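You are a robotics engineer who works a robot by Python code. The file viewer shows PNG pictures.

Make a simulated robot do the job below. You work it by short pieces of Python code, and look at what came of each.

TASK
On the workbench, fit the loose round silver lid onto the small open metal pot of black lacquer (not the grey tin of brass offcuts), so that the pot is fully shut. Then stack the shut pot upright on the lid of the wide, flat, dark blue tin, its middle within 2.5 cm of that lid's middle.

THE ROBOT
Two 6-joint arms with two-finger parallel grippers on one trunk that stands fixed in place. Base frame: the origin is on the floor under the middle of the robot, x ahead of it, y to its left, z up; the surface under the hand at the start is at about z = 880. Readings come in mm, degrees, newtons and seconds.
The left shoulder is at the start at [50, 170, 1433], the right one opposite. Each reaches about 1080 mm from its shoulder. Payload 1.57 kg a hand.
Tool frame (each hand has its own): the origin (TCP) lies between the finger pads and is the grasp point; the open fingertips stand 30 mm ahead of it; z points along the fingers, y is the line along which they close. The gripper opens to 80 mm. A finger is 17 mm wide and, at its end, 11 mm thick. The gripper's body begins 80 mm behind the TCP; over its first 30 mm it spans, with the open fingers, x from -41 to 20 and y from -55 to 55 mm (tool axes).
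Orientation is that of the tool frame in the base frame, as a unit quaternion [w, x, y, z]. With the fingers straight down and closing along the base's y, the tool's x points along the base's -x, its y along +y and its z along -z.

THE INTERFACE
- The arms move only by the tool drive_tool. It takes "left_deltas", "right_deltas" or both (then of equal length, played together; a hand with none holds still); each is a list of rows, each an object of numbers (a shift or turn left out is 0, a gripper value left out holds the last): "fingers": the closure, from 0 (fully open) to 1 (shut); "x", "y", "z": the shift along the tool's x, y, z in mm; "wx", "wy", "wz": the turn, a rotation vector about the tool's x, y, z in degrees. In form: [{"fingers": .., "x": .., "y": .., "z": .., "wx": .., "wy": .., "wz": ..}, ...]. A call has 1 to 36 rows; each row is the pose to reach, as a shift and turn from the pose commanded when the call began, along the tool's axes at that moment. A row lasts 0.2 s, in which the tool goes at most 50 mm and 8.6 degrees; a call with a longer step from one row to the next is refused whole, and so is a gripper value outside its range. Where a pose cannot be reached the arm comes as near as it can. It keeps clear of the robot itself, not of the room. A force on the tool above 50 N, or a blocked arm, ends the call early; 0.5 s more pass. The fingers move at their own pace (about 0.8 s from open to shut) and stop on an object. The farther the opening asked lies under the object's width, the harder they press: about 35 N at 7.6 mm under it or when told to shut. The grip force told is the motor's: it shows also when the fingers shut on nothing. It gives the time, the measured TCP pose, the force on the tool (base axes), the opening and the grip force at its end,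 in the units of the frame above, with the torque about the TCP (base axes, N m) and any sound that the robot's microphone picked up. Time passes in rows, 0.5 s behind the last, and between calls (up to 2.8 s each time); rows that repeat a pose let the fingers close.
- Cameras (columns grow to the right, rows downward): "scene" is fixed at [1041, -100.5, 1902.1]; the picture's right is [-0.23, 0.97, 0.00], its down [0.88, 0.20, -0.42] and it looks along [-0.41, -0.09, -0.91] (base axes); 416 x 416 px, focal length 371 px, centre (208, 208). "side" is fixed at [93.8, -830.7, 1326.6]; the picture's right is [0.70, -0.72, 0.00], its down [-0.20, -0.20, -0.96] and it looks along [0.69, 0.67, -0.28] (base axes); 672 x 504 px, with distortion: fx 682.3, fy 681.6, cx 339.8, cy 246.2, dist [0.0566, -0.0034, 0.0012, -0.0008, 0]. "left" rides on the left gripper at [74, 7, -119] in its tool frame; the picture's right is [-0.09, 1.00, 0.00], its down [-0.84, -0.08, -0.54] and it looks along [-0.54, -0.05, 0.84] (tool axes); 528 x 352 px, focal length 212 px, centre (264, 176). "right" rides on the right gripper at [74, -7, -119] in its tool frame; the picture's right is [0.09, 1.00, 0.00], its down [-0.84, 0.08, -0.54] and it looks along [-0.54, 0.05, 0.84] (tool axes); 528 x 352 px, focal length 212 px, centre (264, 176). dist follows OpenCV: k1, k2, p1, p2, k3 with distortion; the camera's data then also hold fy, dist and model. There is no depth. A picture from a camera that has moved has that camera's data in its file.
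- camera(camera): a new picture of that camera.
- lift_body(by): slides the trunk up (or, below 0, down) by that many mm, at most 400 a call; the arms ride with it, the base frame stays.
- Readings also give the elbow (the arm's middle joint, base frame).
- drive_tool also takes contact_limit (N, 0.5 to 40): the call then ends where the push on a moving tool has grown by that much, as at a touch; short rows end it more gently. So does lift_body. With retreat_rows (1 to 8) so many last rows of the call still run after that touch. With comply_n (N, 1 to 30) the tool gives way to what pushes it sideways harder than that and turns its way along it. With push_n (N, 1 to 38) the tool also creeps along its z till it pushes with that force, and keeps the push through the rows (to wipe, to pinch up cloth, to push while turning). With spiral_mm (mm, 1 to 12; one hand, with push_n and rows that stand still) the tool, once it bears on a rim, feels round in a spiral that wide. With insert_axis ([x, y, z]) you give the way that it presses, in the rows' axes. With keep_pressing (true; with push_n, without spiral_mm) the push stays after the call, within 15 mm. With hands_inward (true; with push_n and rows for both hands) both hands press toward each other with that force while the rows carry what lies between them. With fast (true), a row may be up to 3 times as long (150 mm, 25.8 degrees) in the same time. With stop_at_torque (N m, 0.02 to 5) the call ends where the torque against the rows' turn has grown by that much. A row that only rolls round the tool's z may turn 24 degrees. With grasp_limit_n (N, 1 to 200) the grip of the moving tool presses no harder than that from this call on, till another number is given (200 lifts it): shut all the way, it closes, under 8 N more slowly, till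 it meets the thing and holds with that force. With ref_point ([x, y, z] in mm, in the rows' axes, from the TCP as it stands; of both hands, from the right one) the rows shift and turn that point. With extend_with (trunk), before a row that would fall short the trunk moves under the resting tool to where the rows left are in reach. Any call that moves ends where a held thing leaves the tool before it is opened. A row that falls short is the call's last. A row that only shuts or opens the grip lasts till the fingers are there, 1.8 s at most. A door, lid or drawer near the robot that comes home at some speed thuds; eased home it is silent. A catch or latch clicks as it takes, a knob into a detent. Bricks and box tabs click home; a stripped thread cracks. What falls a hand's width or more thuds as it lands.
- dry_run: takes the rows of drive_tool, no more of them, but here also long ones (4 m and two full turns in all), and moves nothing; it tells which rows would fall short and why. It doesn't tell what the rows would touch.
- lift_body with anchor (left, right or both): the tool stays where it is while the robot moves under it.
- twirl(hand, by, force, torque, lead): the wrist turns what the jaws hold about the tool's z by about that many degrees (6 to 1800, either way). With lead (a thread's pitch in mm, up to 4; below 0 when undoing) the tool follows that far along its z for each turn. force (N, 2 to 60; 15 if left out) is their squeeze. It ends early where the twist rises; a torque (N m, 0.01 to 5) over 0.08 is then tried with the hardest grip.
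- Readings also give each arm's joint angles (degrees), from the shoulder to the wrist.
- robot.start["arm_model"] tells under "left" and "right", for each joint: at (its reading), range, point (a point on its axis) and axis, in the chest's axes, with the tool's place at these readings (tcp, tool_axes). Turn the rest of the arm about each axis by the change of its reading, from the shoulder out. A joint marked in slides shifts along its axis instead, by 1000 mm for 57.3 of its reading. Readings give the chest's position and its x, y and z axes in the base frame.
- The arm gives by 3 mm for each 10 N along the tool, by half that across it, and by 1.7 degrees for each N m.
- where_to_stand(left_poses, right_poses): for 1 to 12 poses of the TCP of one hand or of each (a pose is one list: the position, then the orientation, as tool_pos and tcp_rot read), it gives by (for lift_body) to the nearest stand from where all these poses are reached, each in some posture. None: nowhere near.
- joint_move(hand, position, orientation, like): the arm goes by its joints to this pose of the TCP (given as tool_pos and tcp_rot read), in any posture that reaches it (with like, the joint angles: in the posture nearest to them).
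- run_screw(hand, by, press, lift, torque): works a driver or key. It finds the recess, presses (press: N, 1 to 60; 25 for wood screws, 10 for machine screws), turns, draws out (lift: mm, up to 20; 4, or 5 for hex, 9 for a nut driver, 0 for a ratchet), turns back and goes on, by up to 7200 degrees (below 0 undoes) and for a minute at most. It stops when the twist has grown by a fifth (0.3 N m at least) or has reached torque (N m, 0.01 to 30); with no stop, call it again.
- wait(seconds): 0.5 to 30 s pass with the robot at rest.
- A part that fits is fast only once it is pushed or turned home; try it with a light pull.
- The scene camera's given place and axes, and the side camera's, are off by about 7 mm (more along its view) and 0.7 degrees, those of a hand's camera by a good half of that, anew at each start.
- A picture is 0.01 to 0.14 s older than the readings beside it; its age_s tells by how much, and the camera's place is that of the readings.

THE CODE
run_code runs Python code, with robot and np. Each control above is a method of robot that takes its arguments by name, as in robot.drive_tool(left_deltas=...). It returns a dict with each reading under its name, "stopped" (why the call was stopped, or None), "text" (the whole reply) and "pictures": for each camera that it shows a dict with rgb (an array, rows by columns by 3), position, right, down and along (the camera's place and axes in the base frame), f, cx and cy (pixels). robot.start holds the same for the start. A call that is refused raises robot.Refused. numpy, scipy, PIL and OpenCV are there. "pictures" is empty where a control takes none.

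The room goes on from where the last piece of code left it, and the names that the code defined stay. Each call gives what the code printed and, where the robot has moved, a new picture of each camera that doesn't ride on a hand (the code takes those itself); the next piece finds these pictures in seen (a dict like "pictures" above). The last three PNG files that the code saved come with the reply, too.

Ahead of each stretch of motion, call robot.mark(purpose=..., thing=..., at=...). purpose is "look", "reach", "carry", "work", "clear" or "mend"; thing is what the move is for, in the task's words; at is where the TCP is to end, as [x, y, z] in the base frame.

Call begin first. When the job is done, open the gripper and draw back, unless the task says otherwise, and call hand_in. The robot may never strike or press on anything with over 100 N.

Request:
begin()

```text
The code runs in /workdir/runs/start0.
time_s: 0.0
left_tool_pos: [795.0, 168.2, 1210.7]
left_tcp_rot: [0.0, 0.0, 1.0, 0.0]
left_wrist_force: [-0.2, -0.3, -0.1]
left_wrist_torque: [0.01, 0.01, -0.02]
left_grip_width: 80.2
left_gripper_force: 0.1
left_joint angles: [0.0, 0.0, 8.4, 11.2, 0.0, -90.0, 0.0]
left_elbow: [692.2, 167.1, 1434.8]
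right_tool_pos: [496.2, -502.9, 1211.4]
right_tcp_rot: [0.0, 0.0, 1.0, 0.0]
right_wrist_force: [0.9, 1.0, 0.2]
right_wrist_torque: [0.01, 0.02, 0.0]
right_grip_width: 79.9
right_gripper_force: 0.0
right_joint angles: [36.8, 0.0, 4.4, 4.4, 0.0, -90.0, -36.8]
right_elbow: [414.3, -442.5, 1432.7]
trunk travel left (down, up): [-938.0, 32.0]
chest position: [2.5, -0.0, 1432.0]
chest axes: [[1.0, 0.0, -0.0014], [0.0, 1.0, 0.0005], [0.0014, -0.0005, 1.0]]
at 0 s; pictures: scene, side
```

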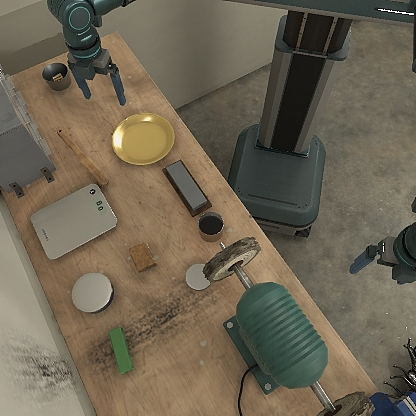

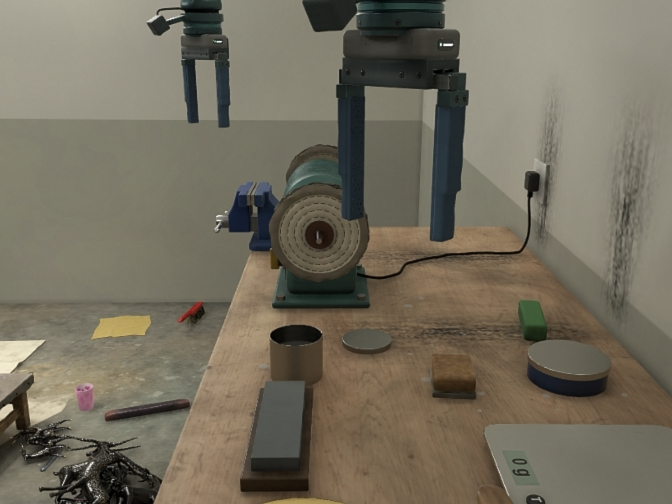

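```python
from PIL import Image
import cv2
print(robot.start.keys())
print(robot.start['text'])
print(robot.start['arm_model'])
P=robot.start['pictures']
for k,v in P.items():
    print(k,{a:b for a,b in v.items() if a!='rgb'})
def save(rgb,name,s=2,box=None):
    im=Image.fromarray(np.array(rgb,dtype=np.uint8))
    if box: im=im.crop(box)
    im=im.resize((int(im.width*s),int(im.height*s)),Image.BICUBIC); im.save(name)
save(P['scene']['rgb'],'scene.png',3)
r=robot.camera(camera='right'); R0=r['pictures']['right']; save(R0['rgb'],'right.png',2)
print({a:b for a,b in R0.items() if a!='rgb'})
l=robot.camera(camera='left'); L0=l['pictures']['left']; save(L0['rgb'],'left.png',2)
```

```text
dict_keys(['stopped', 'text', 'time_s', 'left_tool_pos', 'left_tcp_rot', 'left_wrist_force', 'left_wrist_torque', 'left_grip_width', 'left_gripper_force', 'left_joint angles', 'left_elbow', 'right_tool_pos', 'right_tcp_rot', 'right_wrist_force', 'right_wrist_torque', 'right_grip_width', 'right_gripper_force', 'right_joint angles', 'right_elbow', 'trunk travel left (down, up)', 'chest position', 'chest axes', 'pictures', 'arm_model'])
time_s: 0.0
left_tool_pos: [795.0, 168.2, 1210.7]
left_tcp_rot: [0.0, 0.0, 1.0, 0.0]
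left_wrist_force: [-0.2, -0.3, -0.1]
left_wrist_torque: [0.01, 0.01, -0.02]
left_grip_width: 80.2
left_gripper_force: 0.1
left_joint angles: [0.0, 0.0, 8.4, 11.2, 0.0, -90.0, 0.0]
left_elbow: [692.2, 167.1, 1434.8]
right_tool_pos: [496.2, -502.9, 1211.4]
right_tcp_rot: [0.0, 0.0, 1.0, 0.0]
right_wrist_force: [0.9, 1.0, 0.2]
right_wrist_torque: [0.01, 0.02, 0.0]
right_grip_width: 79.9
right_gripper_force: 0.0
right_joint angles: [36.8, 0.0, 4.4, 4.4, 0.0, -90.0, -36.8]
right_elbow: [414.3, -442.5, 1432.7]
trunk travel left (down, up): [-938.0, 32.0]
chest position: [2.5, -0.0, 1432.0]
chest axes: [[1.0, 0.0, -0.0014], [0.0, 1.0, 0.0005], [0.0014, -0.0005, 1.0]]
{'left': {'at': [0.0, 0.0, 8.38, 11.21, 0.0, -89.98, 0.0], 'range': [[-107.0, 107.0], [0.0, 0.0], [0.0, 14.0], [0.0, 14.0], [-164.0, 164.0], [-115.0, 115.0], [-172.0, 172.0]], 'point': [[48.2, 170.7, -109.3], [48.1, 170.7, 0.7], [474.4, 170.7, 1.3], [690.1, 170.7, 1.6], [690.1, 170.7, 1.6], [790.1, 170.7, 1.7], [790.2, 170.7, -63.3]], 'axis': [[-0.0014, 0.0005, 1.0], [0.0, 0.0, 0.0], [1.0, 0.0, 0.0014], [1.0, 0.0, 0.0014], [-1.0, 0.0, -0.0014], [0.0, -1.0, 0.0004], [-0.0017, 0.0004, 1.0]], 'slides': [False, False, True, True, False, False, False], 'tcp': [790.5, 170.6, -218.3], 'tool_axes': [[-1.0, 0.0, -0.0017], [0.0, 1.0, -0.0004], [0.0017, -0.0004, -1.0]]}, 'right': {'at': [36.82, 0.01, 4.43, 4.43, 0.01, -89.99, -36.82], 'range': [[-107.0, 107.0], [0.0, 0.0], [0.0, 14.0], [0.0, 14.0], [-164.0, 164.0], [-115.0, 115.0], [-172.0, 172.0]], 'point': [[48.2, -169.3, -109.1], [48.1, -169.3, 0.9], [334.2, -383.5, 1.4], [412.1, -441.8, 1.5], [412.1, -441.8, 1.5], [492.2, -501.8, 1.6], [492.3, -501.8, -63.4]], 'axis': [[0.0014, -0.0005, -1.0], [0.0, 0.0, 0.0], [0.8005, -0.5993, 0.0014], [0.8005, -0.5993, 0.0014], [0.8005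, -0.5993, 0.0014], [-0.5993, -0.8005, -0.0005], [0.0016, -0.0006, -1.0]], 'slides': [False, False, True, True, False, False, False], 'tcp': [492.6, -501.9, -218.4], 'tool_axes': [[-1.0, 0.0, -0.0016], [0.0, 1.0, -0.0006], [0.0016, -0.0006, -1.0]]}}
scene {'position': array([1041. , -100.5, 1902.1]), 'right': array([-0.2256,  0.9742,  0.    ]), 'down': array([ 0.8849,  0.205 , -0.4183]), 'along': array([-0.4075, -0.0944, -0.9083]), 'f': 371.1, 'cx': 208.0, 'cy': 208.0, 'age_s': 0.082}
right {'position': array([ 422.4, -509.9, 1331.4]), 'right': array([-0.092 ,  0.9957,  0.    ]), 'down': array([0.8368, 0.0773, 0.5421]), 'along': array([ 0.5398,  0.0499, -0.8403]), 'f': 211.6, 'cx': 264.0, 'cy': 176.0, 'age_s': 0.042}
left {'position': array([ 719.5,  175.4, 1331. ]), 'right': array([ 9.230e-02,  9.958e-01, -1.000e-04]), 'down': array([ 0.8379, -0.0775,  0.5404]), 'along': array([ 0.5381, -0.05  , -0.8414]), 'f': 211.6, 'cx': 264.0, 'cy': 176.0, 'age_s': 0.044}
side {'position': array([  93.8, -830.7, 1326.6]), 'right': array([ 0.6977, -0.7164,  0.    ]), 'down': array([-0.2038, -0.1985, -0.9587]), 'along': array([ 0.6868,  0.6689, -0.2845]), 'f': 682.3, 'cx': 339.8, 'cy': 246.2, 'fy': 681.6, 'dist': array([ 0.0566, -0.0034,  0.0012, -0.0008,  0.    ]), 'model': 'radial', 'age_s': 0.041}
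{'position': array([ 422.4, -509.9, 1331.4]), 'right': array([-0.092 ,  0.9957,  0.    ]), 'down': array([0.8368, 0.0773, 0.5421]), 'along': array([ 0.5398,  0.0499, -0.8403]), 'f': 211.6, 'cx': 264.0, 'cy': 176.0, 'age_s': 0.042}
at 0 s; pictures: scene.png, right.png, left.png
```

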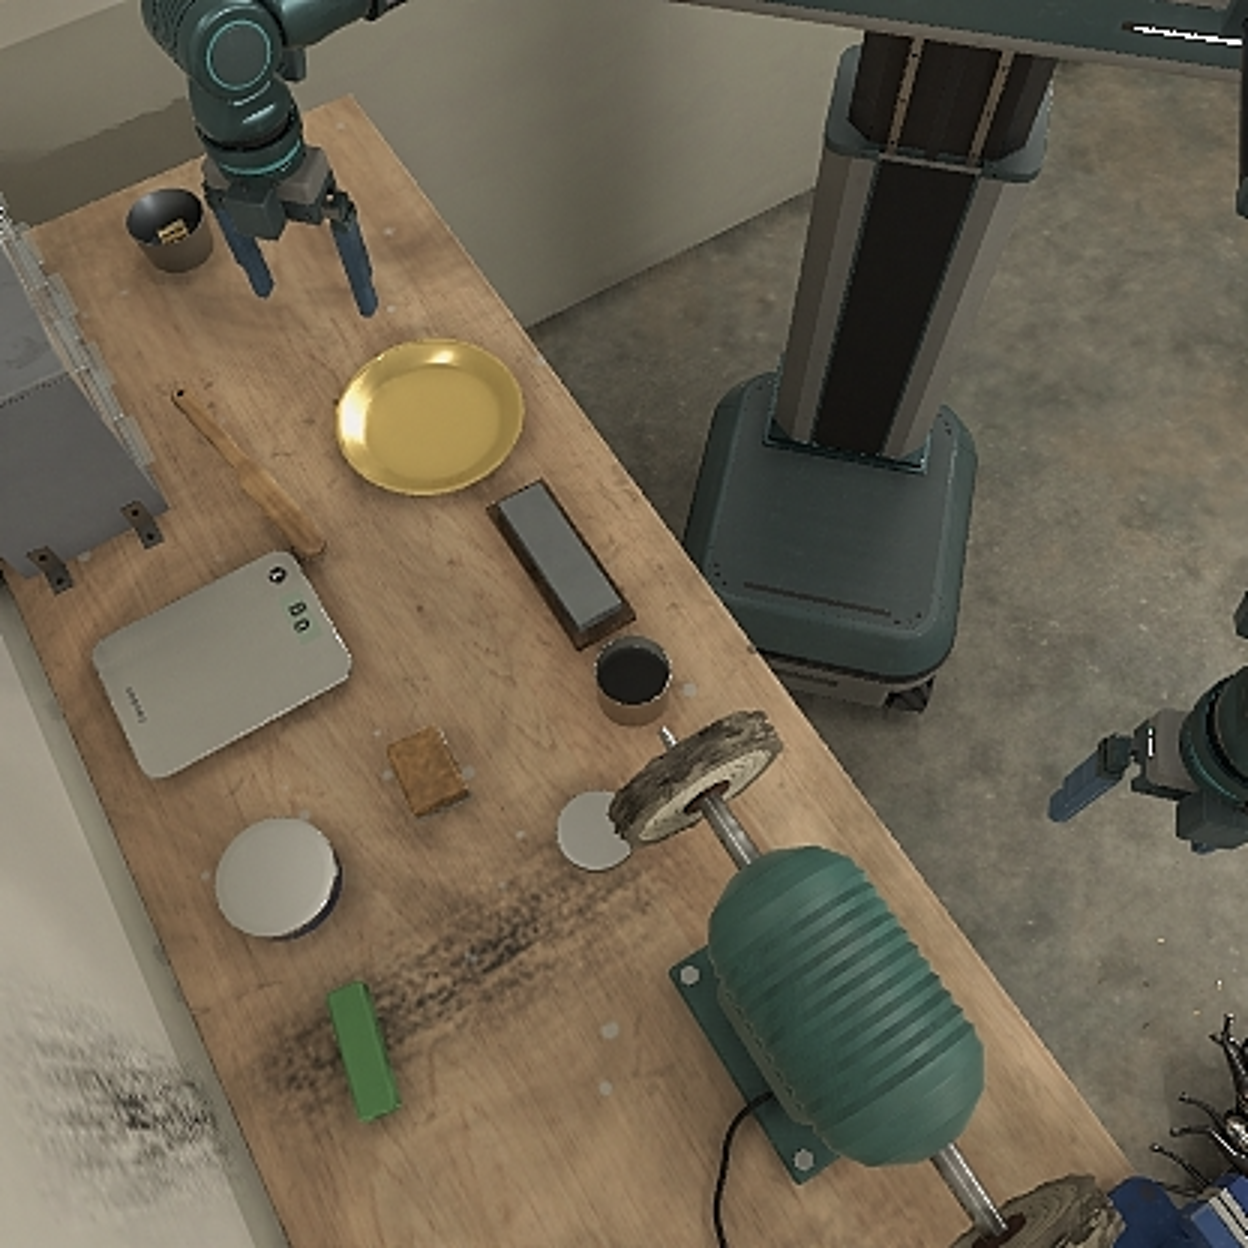

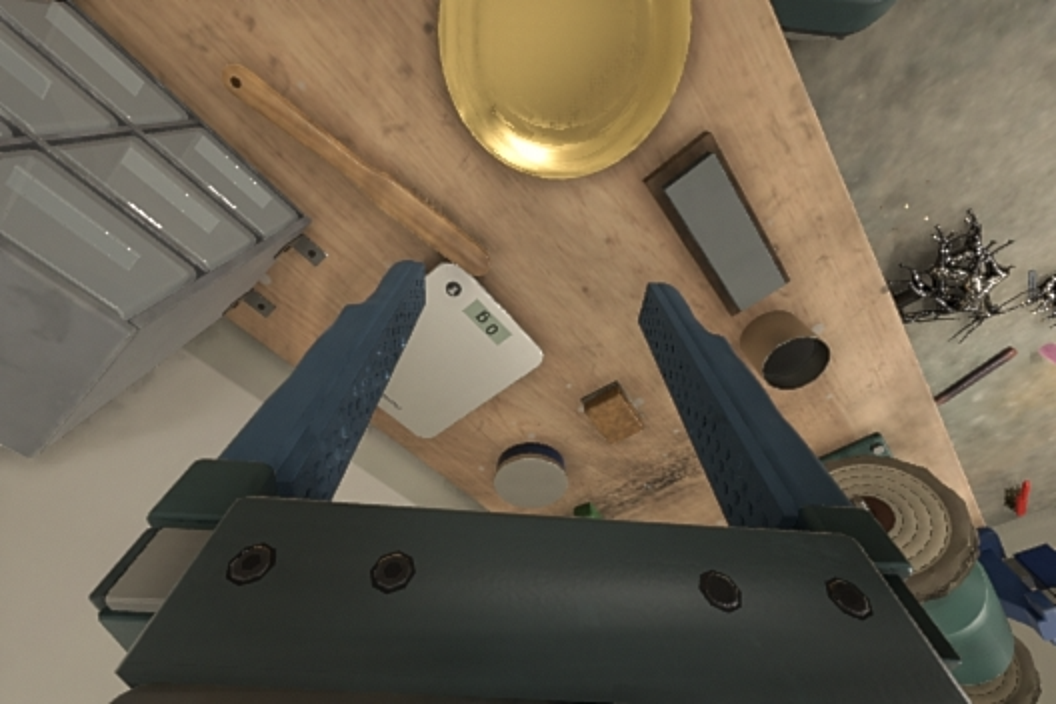

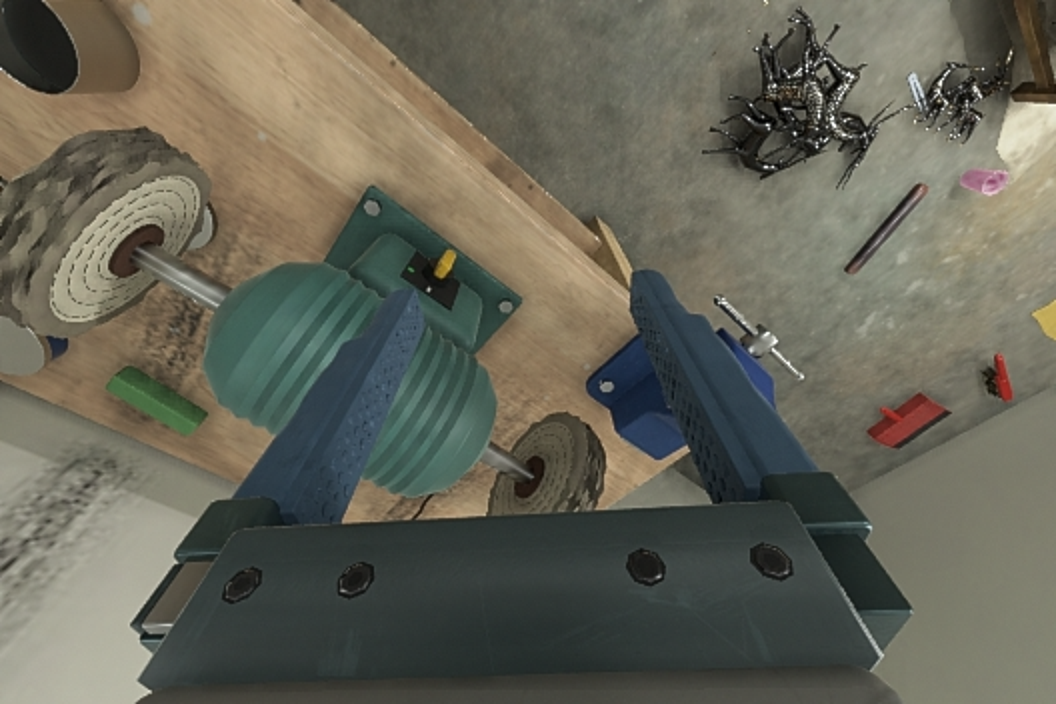

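```python
save(P['side']['rgb'],'a.png',6,(255,310,415,400))
save(P['side']['rgb'],'b.png',6,(500,320,640,410))
save(P['scene']['rgb'],'c.png',10,(170,200,270,300))
```

```text
at 0 s; pictures: a.png, b.png, c.png
```

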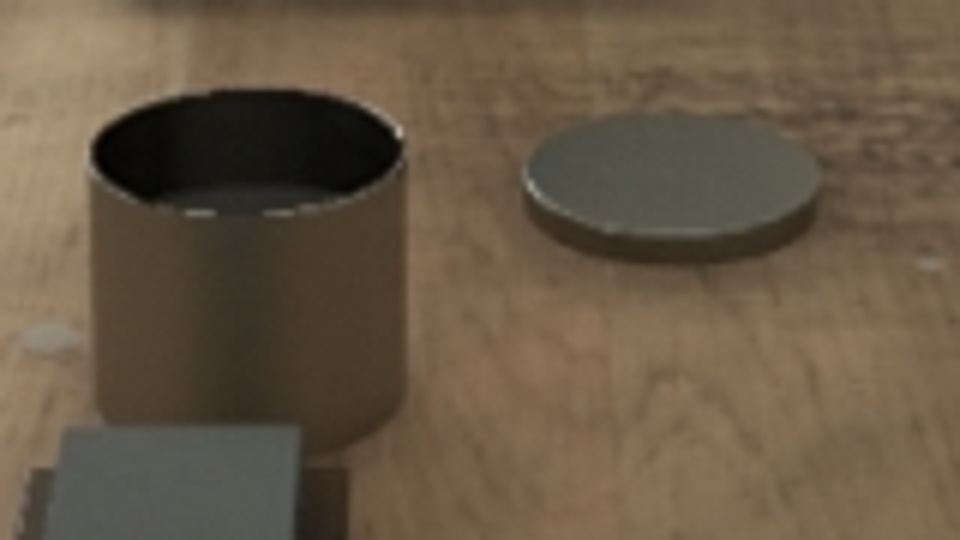

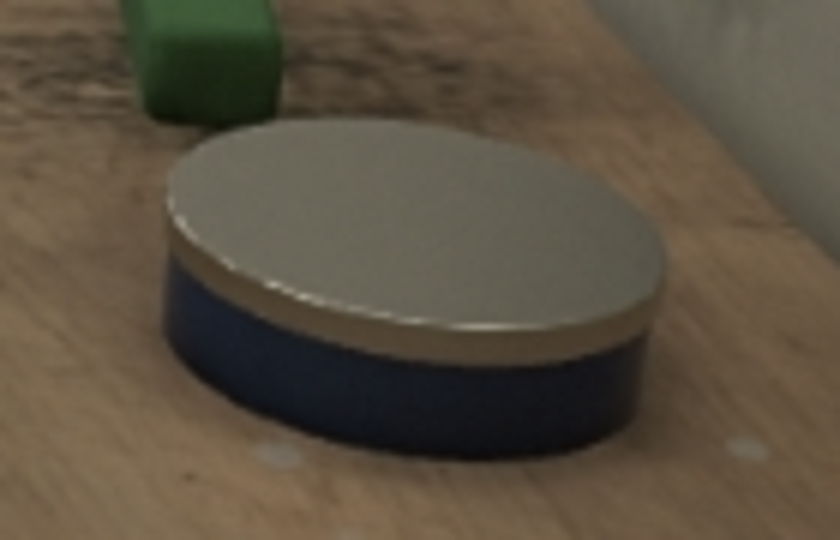

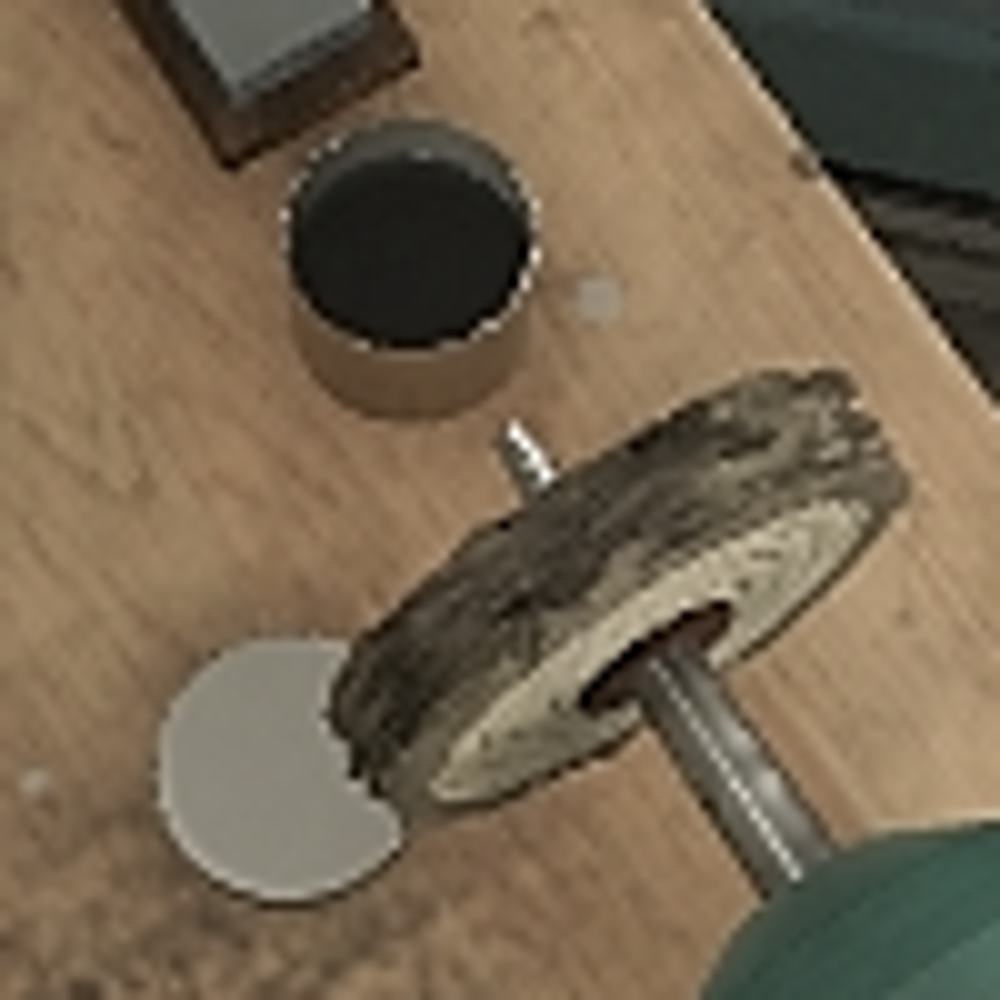

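```python
from scipy.optimize import least_squares
from scipy.spatial.transform import Rotation as Rot
np.set_printoptions(precision=1,suppress=True)
def ray(c,u,v):
    if 'dist' in c:
        K=np.array([[c['f'],0,c['cx']],[0,c['fy'],c['cy']],[0,0,1]])
        x,y=cv2.undistortPoints(np.array([[[u,v]]],float),K,np.array(c['dist']))[0,0]
    else: x,y=(u-c['cx'])/c['f'],(v-c['cy'])/c['f']
    d=c['along']+x*c['right']+y*c['down']; return np.array(c['position']),d/np.linalg.norm(d)
def proj(c,p):
    q=np.atleast_2d(p)-c['position']; z=q@c['along']; x=q@c['right']/z; y=q@c['down']/z
    fy=c.get('fy',c['f'])
    if 'dist' in c:
        k1,k2,p1,p2,k3=c['dist']; r2=x*x+y*y; k=1+k1*r2+k2*r2**2
        x,y=x*k+2*p1*x*y+p2*(r2+2*x*x),y*k+p1*(r2+2*y*y)+2*p2*x*y
    return np.stack([c['cx']+c['f']*x,c['cy']+fy*y],1)
def onz(c,u,v,z):
    o,d=ray(c,u,v); return o+d*(z-o[2])/d[2]
def tri(*obs):
    A=np.zeros((3,3));b=np.zeros(3);rs=[]
    for c,u,v in obs:
        o,d=ray(c,u,v);M=np.eye(3)-np.outer(d,d);A+=M;b+=M@o;rs.append((o,M))
    p=np.linalg.solve(A,b); return p,[round(float(np.linalg.norm(M@(p-o))),1) for o,M in rs]
S,D=P['scene'],P['side']
print('pot top',tri((S,170+41.2,200+23.3),(D,255+248/6,310+151/6),(R0,796/2,362/2)))
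print('pot top',tri((S,170+41.2,200+23.3),(D,255+248/6,310+151/6)))
print('lid top',tri((S,170+28.7,200+76.8),(D,255+673/6,310+174/6)))
print('tin top',tri((S,276/3,878/3),(D,500+416/6,320+223/6),(R0,531/2,483/2)))
print('spot',tri((S,170+59.7,200+30),(D,255+50/6,310+338/6),(R0,818/2,328/2)))
print('spot2',tri((S,170+3.5,200+78),(D,255+930/6,310+264/6)))
print('spindle tip',tri((S,170+51,200+42.5),(D,319,239)))
print('hub inner',tri((S,170+65.5,200+66),(L0,137/2,253/2)))
print('base bolt',tri((S,690/3,975/3),(D,361.5,297)))
print('base bolt L',tri((L0,372/2,208/2),(D,280,297)))
save(P['side']['rgb'],'a.png',5,(200,130,400,330))
save(R0['rgb'],'b.png',6,(340,130,500,310))
```

```text
pot top (array([ 659.9, -186.9,  944.9]), [7.7, 7.4, 3.8])
pot top (array([ 661.6, -185.5,  947.5]), [7.1, 7.1])
lid top (array([ 803. , -188.3,  896.3]), [7.0, 7.0])
tin top (array([ 912.5, -456.4,  917.2]), [10.8, 7.1, 3.9])
spot (array([ 644.6, -133.8,  886. ]), [7.2, 6.8, 3.4])
spot2 (array([ 820.1, -256.9,  888.1]), [7.7, 7.7])
spindle tip (array([ 748.6, -141.9, 1057. ]), [6.6, 6.6])
hub inner (array([ 792.5,  -92.3, 1058.2]), [0.8, 0.8])
base bolt (array([909.7, -79. , 906.5]), [6.9, 6.9])
base bolt L (array([811. ,  13.2, 907.5]), [1.3, 1.3])
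at 0 s; pictures: a.png, b.png
```

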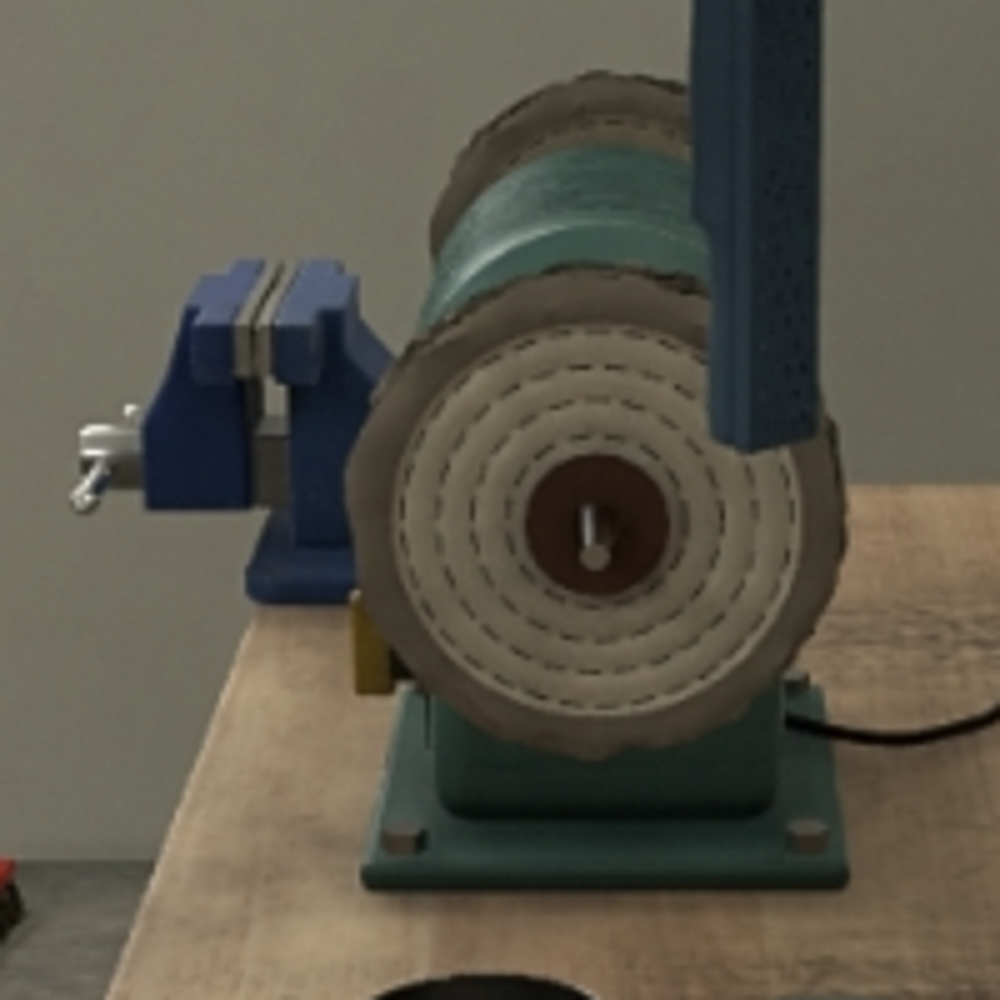

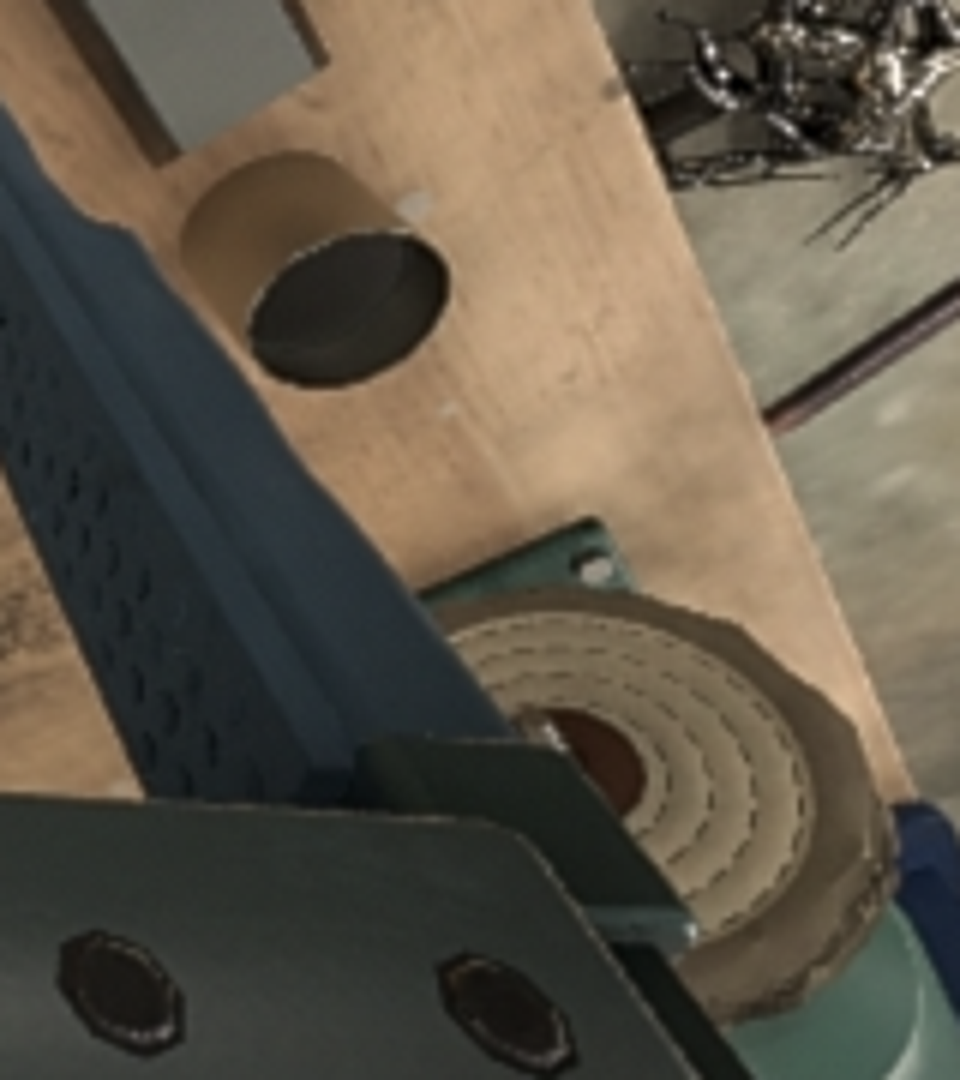

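```python
for n,(u,v) in dict(e1=(352/3,97/3),e2=(1130/3,1170/3),e3=(755/3,648/3),w1=(130/3,860/3),w2=(290/3,1245/3),w3=(5/3,590/3)).items(): print(n,onz(S,u,v,884))
for n,(u,v) in dict(e1=(157,503),e2=(251,251),w1=(671,402),w2=(520,228)).items(): print(n,onz(D,u,v,884))
print(onz(L0,300/2,5/2,884),onz(L0,590/2,255/2,884))
for rows in ([dict(z=20)],[dict(z=40)],[dict(z=60)],[dict(z=100)],[dict(z=-20)],[dict(z=300)]):
    print(rows,robot.dry_run(right_deltas=rows)['text'])
print(robot.dry_run(right_deltas=[dict(z=100)],left_deltas=[dict(z=100)])['text'])
print(robot.dry_run(right_deltas=[dict(z=200)],left_deltas=[dict(z=200)])['text'])
```

```text
e1 [ -64.5 -716.1  884. ]
e2 [971.5 310.  884. ]
e3 [580.4 -73.1 884. ]
w1 [ 918.6 -594.   884. ]
w2 [1178.1 -343.4  884. ]
w3 [ 689.6 -830.7  884. ]
e1 [ 388.4 -288.9  884. ]
e2 [997.6 325.3 884. ]
w1 [ 956.6 -581.4  884. ]
w2 [1591.2   -0.6  884. ]
[650.4  -6.6 884. ] [886. 228. 884.]
[{'z': 20}] right hand would fall short: row 1 (row 1: the arm can't take that pose from this posture; short by 20.0 mm and 0.0 degrees; no clear posture reaches the last pose from here; with extend_with the robot looks for a place from which the rows are in reach)
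[{'z': 40}] right hand would fall short: row 1 (row 1: the arm can't take that pose from this posture; short by 39.0 mm and 0.0 degrees; no clear posture reaches the last pose from here; with extend_with the robot looks for a place from which the rows are in reach)
[{'z': 60}] right hand would fall short: row 1 (row 1: the arm can't take that pose from this posture; short by 59.0 mm and 0.0 degrees; no clear posture reaches the last pose from here; with extend_with the robot looks for a place from which the rows are in reach)
[{'z': 100}] right hand would fall short: row 1 (row 1: the arm can't take that pose from this posture; short by 99.0 mm and 0.0 degrees; the last pose is in reach with the trunk moved by -100.0 mm; with extend_with the robot looks for a place from which the rows are in reach)
[{'z': -20}] right hand would fall short: row 1 (row 1: the arm can't take that pose from this posture; short by 20.0 mm and 0.0 degrees; no clear posture reaches the last pose from here; with extend_with the robot looks for a place from which the rows are in reach)
[{'z': 300}] right hand would fall short: row 1 (row 1: the arm can't take that pose from this posture; short by 299.0 mm and 0.0 degrees; the last pose is in reach with the trunk moved by -300.0 mm; with extend_with the robot looks for a place from which the rows are in reach)
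left hand would fall short: row 1 (row 1: the arm can't take that pose from this posture; short by 99.0 mm and 0.0 degrees; the last pose is in reach with the trunk moved by -100.0 mm; with extend_with the robot looks for a place from which the rows are in reach)
right hand would fall short: row 1 (row 1: the arm can't take that pose from this posture; short by 99.0 mm and 0.0 degrees; the last pose is in reach with the trunk moved by -100.0 mm; with extend_with the robot looks for a place from which the rows are in reach)
left hand would fall short: row 1 (row 1: the arm can't take that pose from this posture; short by 199.0 mm and 0.0 degrees; the last pose is in reach with the trunk moved by -200.0 mm; with extend_with the robot looks for a place from which the rows are in reach)
right hand would fall short: row 1 (row 1: the arm can't take that pose from this posture; short by 199.0 mm and 0.0 degrees; the last pose is in reach with the trunk moved by -200.0 mm; with extend_with the robot looks for a place from which the rows are in reach)
at 0 s; pictures: scene, side
```

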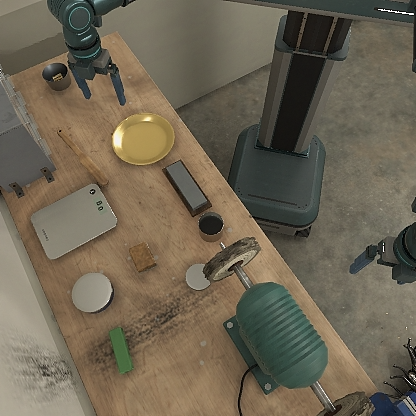

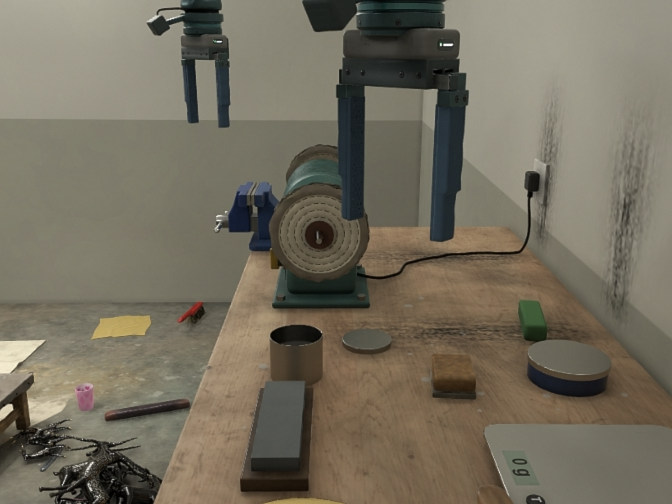

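```python
def R_of(q): return Rot.from_quat([q[1],q[2],q[3],q[0]])
def q_of(R): x,y,z,w=R.as_quat(); return [w,x,y,z]
R_down=R_of([0,0,1,0])
def ori(yaw,tilt): return Rot.from_euler('z',yaw,degrees=True)*Rot.from_euler('y',-tilt,degrees=True)*R_down
def rows_from(p0,R0_,poses,fingers=None):
    out=[]
    for i,(p,R) in enumerate(poses):
        d=R0_.inv().apply(np.array(p)-p0); w=(R0_.inv()*R).as_rotvec(degrees=True)
        r=dict(x=float(d[0]),y=float(d[1]),z=float(d[2]),wx=float(w[0]),wy=float(w[1]),wz=float(w[2]))
        if fingers is not None: r['fingers']=float(fingers[i] if hasattr(fingers,'__len__') else fingers)
        out.append(r)
    return out
ss=lambda t:t*t*(3-2*t)
print(ori(45,20).as_matrix().round(2).tolist())
st=robot.start
p0=np.array(st['right_tool_pos']); pl=np.array(st['left_tool_pos'])
N=15; tgt=np.array([786.,-204.])
posesR=[];posesL=[]
for i in range(1,N+1):
    s=ss(i/N); t=20*s
    posesR.append((np.r_[p0[:2]+(tgt-p0[:2])*s,p0[2]+220*(1-np.cos(np.radians(t)))],ori(45*s,t)))
    posesL.append((pl+np.array([-170*s,0,0]),R_down))
rowsR=rows_from(p0,R_down,posesR,0); rowsL=rows_from(pl,R_down,posesL)
print(robot.dry_run(right_deltas=rowsR,left_deltas=rowsL)['text'])
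for z in (2,5,10): print(z,robot.dry_run(right_deltas=[dict(z=z)])['text'])
for p,o in (([794,-197,913],ori(45,20)),([650,-197,965],ori(45,20)),([905,-463,950],ori(45,20)),([905,-463,950],ori(20,20))):
    print(robot.where_to_stand(right_poses=[list(p)+q_of(o)])['text'])
save(P['side']['rgb'],'a.png',4,(290,0,490,250))
save(P['side']['rgb'],'b.png',7,(135,0,245,135))
```

```text
[[-0.66, -0.71, 0.24], [-0.66, 0.71, 0.24], [-0.34, -0.0, -0.94]]
every row is in reach
2 every row is in reach
5 right hand would fall short: row 1 (row 1: the arm can't take that pose from this posture; short by 5.0 mm and 0.0 degrees; no clear posture reaches the last pose from here; with extend_with the robot looks for a place from which the rows are in reach)
10 right hand would fall short: row 1 (row 1: the arm can't take that pose from this posture; short by 10.0 mm and 0.0 degrees; no clear posture reaches the last pose from here; with extend_with the robot looks for a place from which the rows are in reach)
by: None
by: None
by: None
by: None
at 0 s; pictures: scene, side, a.png, b.png
```

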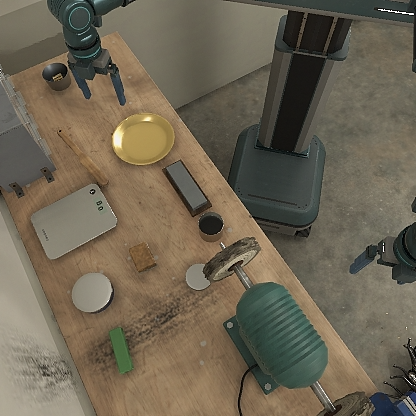

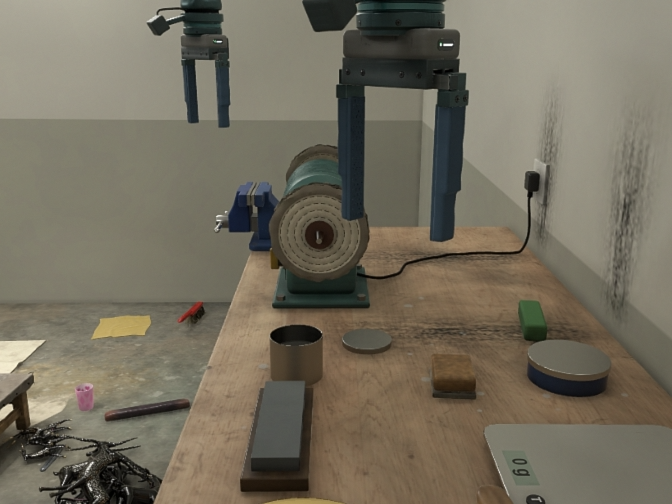

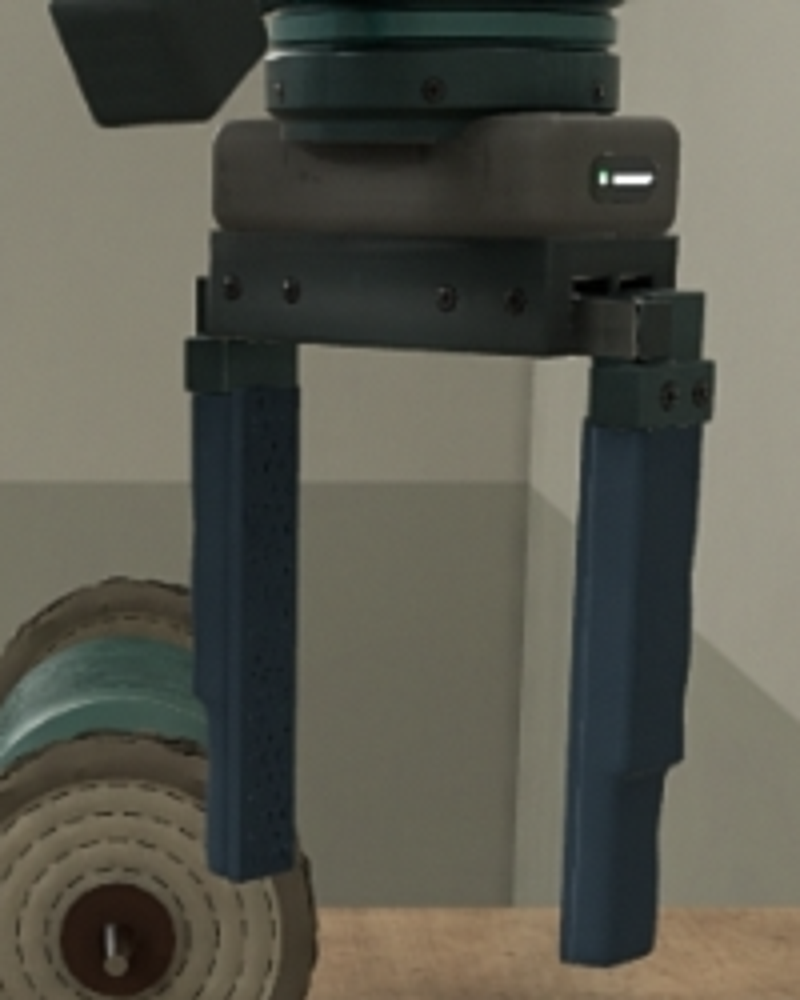

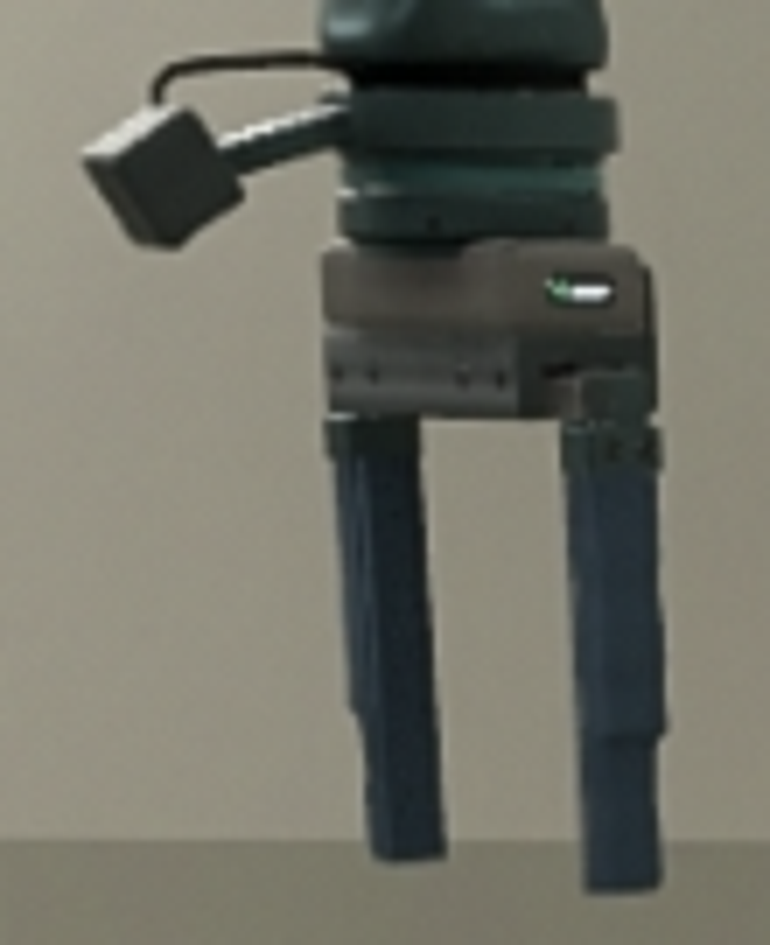

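```python
def adj(c,x):
    c=dict(c); Rm=Rot.from_rotvec(np.radians(x[3:6]))
    c['position']=np.array(c['position'])+x[:3]
    for k in('right','down','along'): c[k]=Rm.apply(np.array(c[k]))
    return c
cams=dict(S=S,D=D,R=R0,L=L0)
obs={
 'pot':dict(S=(211.2,223.3),D=(255+248/6,310+151/6),R=(340+349/6,130+309/6)),
 'lid':dict(S=(198.7,276.8),D=(255+673/6,310+174/6)),
 'tin':dict(S=(276/3,878/3),D=(500+416/6,320+223/6),R=(531/2,483/2)),
 'spot':dict(S=(229.7,230),D=(255+50/6,310+338/6),R=(340+413/6,130+207/6),L=(143/2,8/2)),
 'spot2':dict(S=(173.5,278),D=(255+930/6,310+264/6)),
 'tip':dict(S=(221,242.8),D=(319,241)),
 'hubin':dict(S=(235.5,266),L=(137/2,253/2)),
 'boltL':dict(L=(372/2,208/2),D=(200+404/5,130+831/5),R=(340+596/6,130+568/6)),
 'boltR':dict(S=(690/3,975/3),D=(200+806/5,130+826/5)),
 'knot':dict(S=(250.2,216.3),R=(340+612/6,130+90/6)),
 'hole':dict(S=(180/3,396/3),R=(234/2,82/2)),
 'btn':dict(S=(277/3,574/3),R=(454/2,289/2)),
 'stone':dict(S=(193.3,216.8),R=(340+164/6,130+166/6),D=(255+348/6,310+468/6)),
 'ftR':dict(S=((263+365)/6,(293+312)/6),D=(290+(253+608)/8,(875+962)/8)),
 'ftL':dict(D=(135+(410+622)/14,(858+888)/14)),
}
known={'ftR':p0-[0,0,30],'ftL':pl-[0,0,30]}
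names=[n for n in obs if n not in known]
X0=np.r_[np.zeros(24),np.concatenate([tri(*[(cams[k],*uv) for k,uv in obs[n].items()])[0] for n in names])]
def res(X):
    r=[];cs={}
    for i,k in enumerate(cams):
        x=X[6*i:6*i+6]; cs[k]=adj(cams[k],x); s=1 if k in'SD' else .55
        r+=list(x[:3]/(5*s))+list(x[3:]/(.45*s))
    for n in obs:
        p=known[n] if n in known else X[24+3*names.index(n):][:3]
        for k,uv in obs[n].items(): r+=list((proj(cs[k],p)[0]-uv)/(1.2 if n in known else .6))
    return np.array(r)
sol=least_squares(res,X0,loss='soft_l1'); X=sol.x
np.set_printoptions(precision=2,suppress=True)
print(X[:24].reshape(4,6)); print(np.abs(sol.fun).max())
for i,n in enumerate(names): print(n,X[24+3*i:27+3*i])
XS,XD=X[:6].copy(),X[6:12].copy()
zt=p0[2]+220*(1-np.cos(np.radians(20)))
for p,o in (([794,-197,zt],ori(45,20)),([650,-197,zt],ori(45,20)),([905,-463,zt],ori(45,20)),([905,-463,zt],ori(20,20))):
    print(robot.dry_run(right_deltas=rows_from(p0,R_down,[(p,o)]))['text'])
```

```text
[[ 4.84 -1.32  0.86 -0.69 -0.11  0.24]
 [-2.2  -1.1  -1.96 -0.12  0.28 -0.09]
 [ 3.29 -0.95 -5.5  -0.17  0.07 -0.21]
 [ 0.93 -1.83  0.02 -0.15 -0.07  0.39]]
2.0002688192088804
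pot [ 660.49 -195.96  941.57]
lid [ 803.22 -197.79  889.59]
tin [ 915.38 -463.97  911.33]
spot [ 644.72 -142.78  882.21]
spot2 [ 820.82 -266.56  881.69]
tip [ 748.12 -151.25 1047.11]
hubin [ 797.45 -104.26 1049.6 ]
boltL [812.54  10.56 902.4 ]
boltR [910.79 -87.16 901.62]
knot [589.39 -92.94 883.85]
hole [ 448.34 -750.74  916.78]
btn [ 623.45 -575.55  902.17]
stone [ 633.01 -256.49  895.6 ]
right hand would fall short: row 1 (row 1: the arm can't take that pose from this posture; short by 379.0 mm and 43.0 degrees; another posture of the arm reaches the last pose; with extend_with the robot looks for a place from which the rows are in reach)
right hand would fall short: row 1 (row 1: the arm can't take that pose from this posture; short by 306.0 mm and 44.0 degrees; another posture of the arm reaches the last pose; with extend_with the robot looks for a place from which the rows are in reach)
right hand would fall short: row 1 (row 1: the arm can't take that pose from this posture; short by 354.0 mm and 42.0 degrees; no clear posture reaches the last pose from here; with extend_with the robot looks for a place from which the rows are in reach)
right hand would fall short: row 1 (row 1: the arm can't take that pose from this posture; short by 354.0 mm and 24.0 degrees; another posture of the arm reaches the last pose; with extend_with the robot looks for a place from which the rows are in reach)
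at 0 s; pictures: scene, side
```

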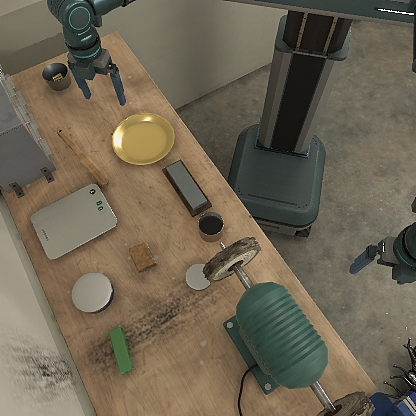

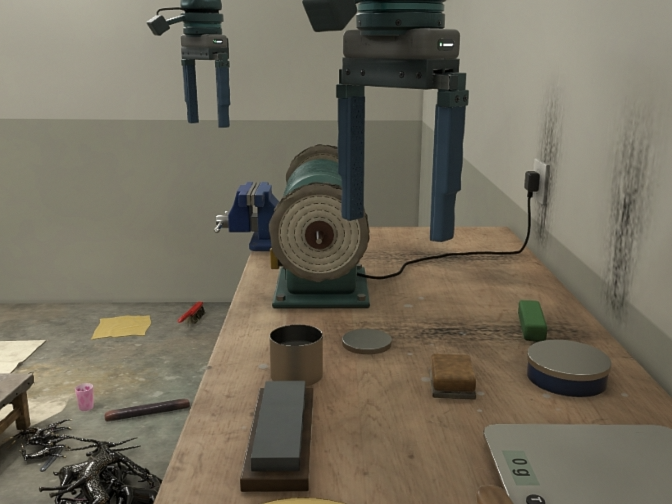

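```python
N=15; tgt=np.array([796.,-205.])
posesR=[];posesL=[]
for i in range(1,N+1):
    s=ss(i/N); t=20*s
    posesR.append((np.r_[p0[:2]+(tgt-p0[:2])*s,p0[2]+220*(1-np.cos(np.radians(t)))],ori(45*s,t)))
    posesL.append((pl+np.array([-190*s,0,0]),R_down))
rowsR=rows_from(p0,R_down,posesR,0); rowsL=rows_from(pl,R_down,posesL)
t=robot.dry_run(right_deltas=rowsR,left_deltas=rowsL)['text']; print(t)
assert 'every row' in t
robot.mark(purpose='reach',thing='loose round silver lid',at=[798,-203,914])
r=robot.drive_tool(right_deltas=rowsR,left_deltas=rowsL); print(r['text'])
r1=robot.camera(camera='right'); R1=r1['pictures']['right']; save(R1['rgb'],'right.png',2)
print(r1.keys())
```

```text
every row is in reach
time_s: 3.6
left_tool_pos: [603.2, 170.2, 1211.6]
left_tcp_rot: [0.0, 0.0, 1.0, 0.0]
left_wrist_force: [0.3, -0.4, -0.1]
left_wrist_torque: [-0.01, 0.02, 0.04]
left_grip_width: 80.2
left_gripper_force: 0.0
left_joint angles: [0.0, 0.0, 3.0, 5.7, 0.0, -90.0, 0.0]
left_elbow: [500.3, 170.0, 1430.4]
right_tool_pos: [795.3, -204.8, 1224.4]
right_tcp_rot: [0.159, -0.379, 0.909, 0.066]
right_wrist_force: [0.1, -0.1, -0.4]
right_wrist_torque: [0.0, 0.0, 0.0]
right_grip_width: 79.9
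right_gripper_force: 0.0
right_joint angles: [7.2, 0.0, 8.5, 8.5, 16.1, -78.0, -54.2]
right_elbow: [640.6, -244.7, 1433.1]
left joints allow a turn about the tool's z of: [170.0, -170.0]
right joints allow a turn about the tool's z of: [220.0, -110.0]
trunk travel left (down, up): [-938.0, 32.0]
chest position: [2.6, 0.5, 1431.8]
chest axes: [[1.0, 0.0, -0.0014], [0.0, 1.0, 0.0001], [0.0014, -0.0001, 1.0]]
dict_keys(['stopped', 'text', 'taken', 'pictures'])
at 4 s; pictures: scene, side, right.png
```

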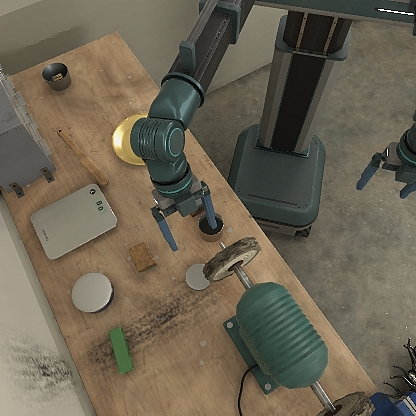

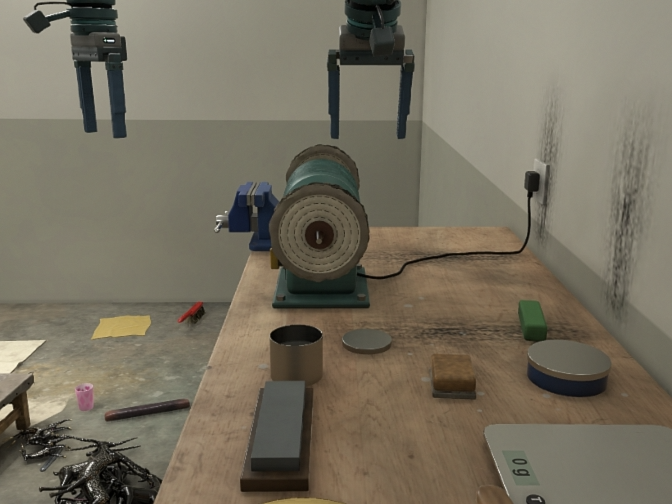

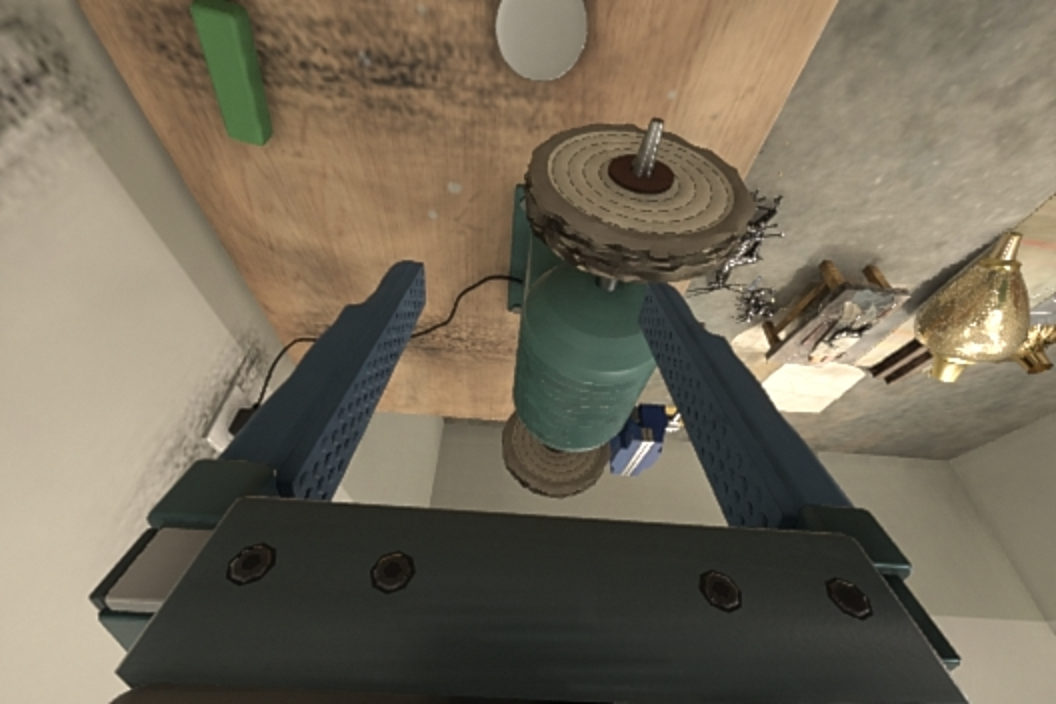

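```python
cur=r; pc,Rc=posesR[-1]
A=np.array([1,1,0])/2**.5; B=np.array([1,-1,0])/2**.5
tcp=np.array(r['right_tool_pos'])
ab=lambda p:np.array([(p-tcp)@A,(p-tcp)@B,p[2]])
Sa,Da=adj(S,XS),adj(D,XD)
p,e=tri((R1,657/2,121/2),(Da,319,241)); print('tip',p,e,ab(p))
p,e=tri((R1,641/2,174/2),(Da,319.5,235)); print('hub',p,e,ab(p))
for uv in [(496,25),(588,25),(542,80)]: print(ab(onz(R1,uv[0]/2,uv[1]/2,889.6)))
print({a:b for a,b in R1.items() if a!='rgb'})
print('cam in tool',Rc.inv().apply(R1['position']-tcp))
for y in(-40,40):
    for x in (8.5,-8.5): print(x,y,proj(R1,tcp+Rc.apply([x,y,30])))
save(R0['rgb'],'a.png',10,(160,120,230,190))
save(R0['rgb'],'b.png',10,(305,130,375,200))
save(seen['side']['rgb'],'c.png',7,(315,20,425,150))
print(proj(Da,tcp+Rc.apply([[0,40,30],[0,-40,30]])))
```

```text
tip [ 745.75 -154.41 1048.13] [0.2, 0.2] [   0.59  -70.67 1048.13]
hub [ 769.34 -130.46 1047.73] [0.4, 0.4] [  34.21  -70.92 1047.73]
[  7.07  37.19 889.6 ]
[ -0.41 -37.54 889.6 ]
[ 43.23  -5.   889.6 ]
{'position': array([ 723.7, -287.7, 1311.6]), 'right': array([-0.77,  0.64, -0.03]), 'down': array([0.37, 0.48, 0.79]), 'along': array([ 0.52,  0.6 , -0.61]), 'f': 211.6, 'cx': 264.0, 'cy': 176.0, 'age_s': 0.031}
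cam in tool [  72.84   -7.99 -119.31]
8.5 -40 [[212.93 136.59]]
-8.5 -40 [[213.65 156.71]]
8.5 40 [[317.8 146. ]]
-8.5 40 [[312.91 165.11]]
[[340.13 136.68]
 [397.72 136.43]]
at 4 s; pictures: a.png, b.png, c.png
```

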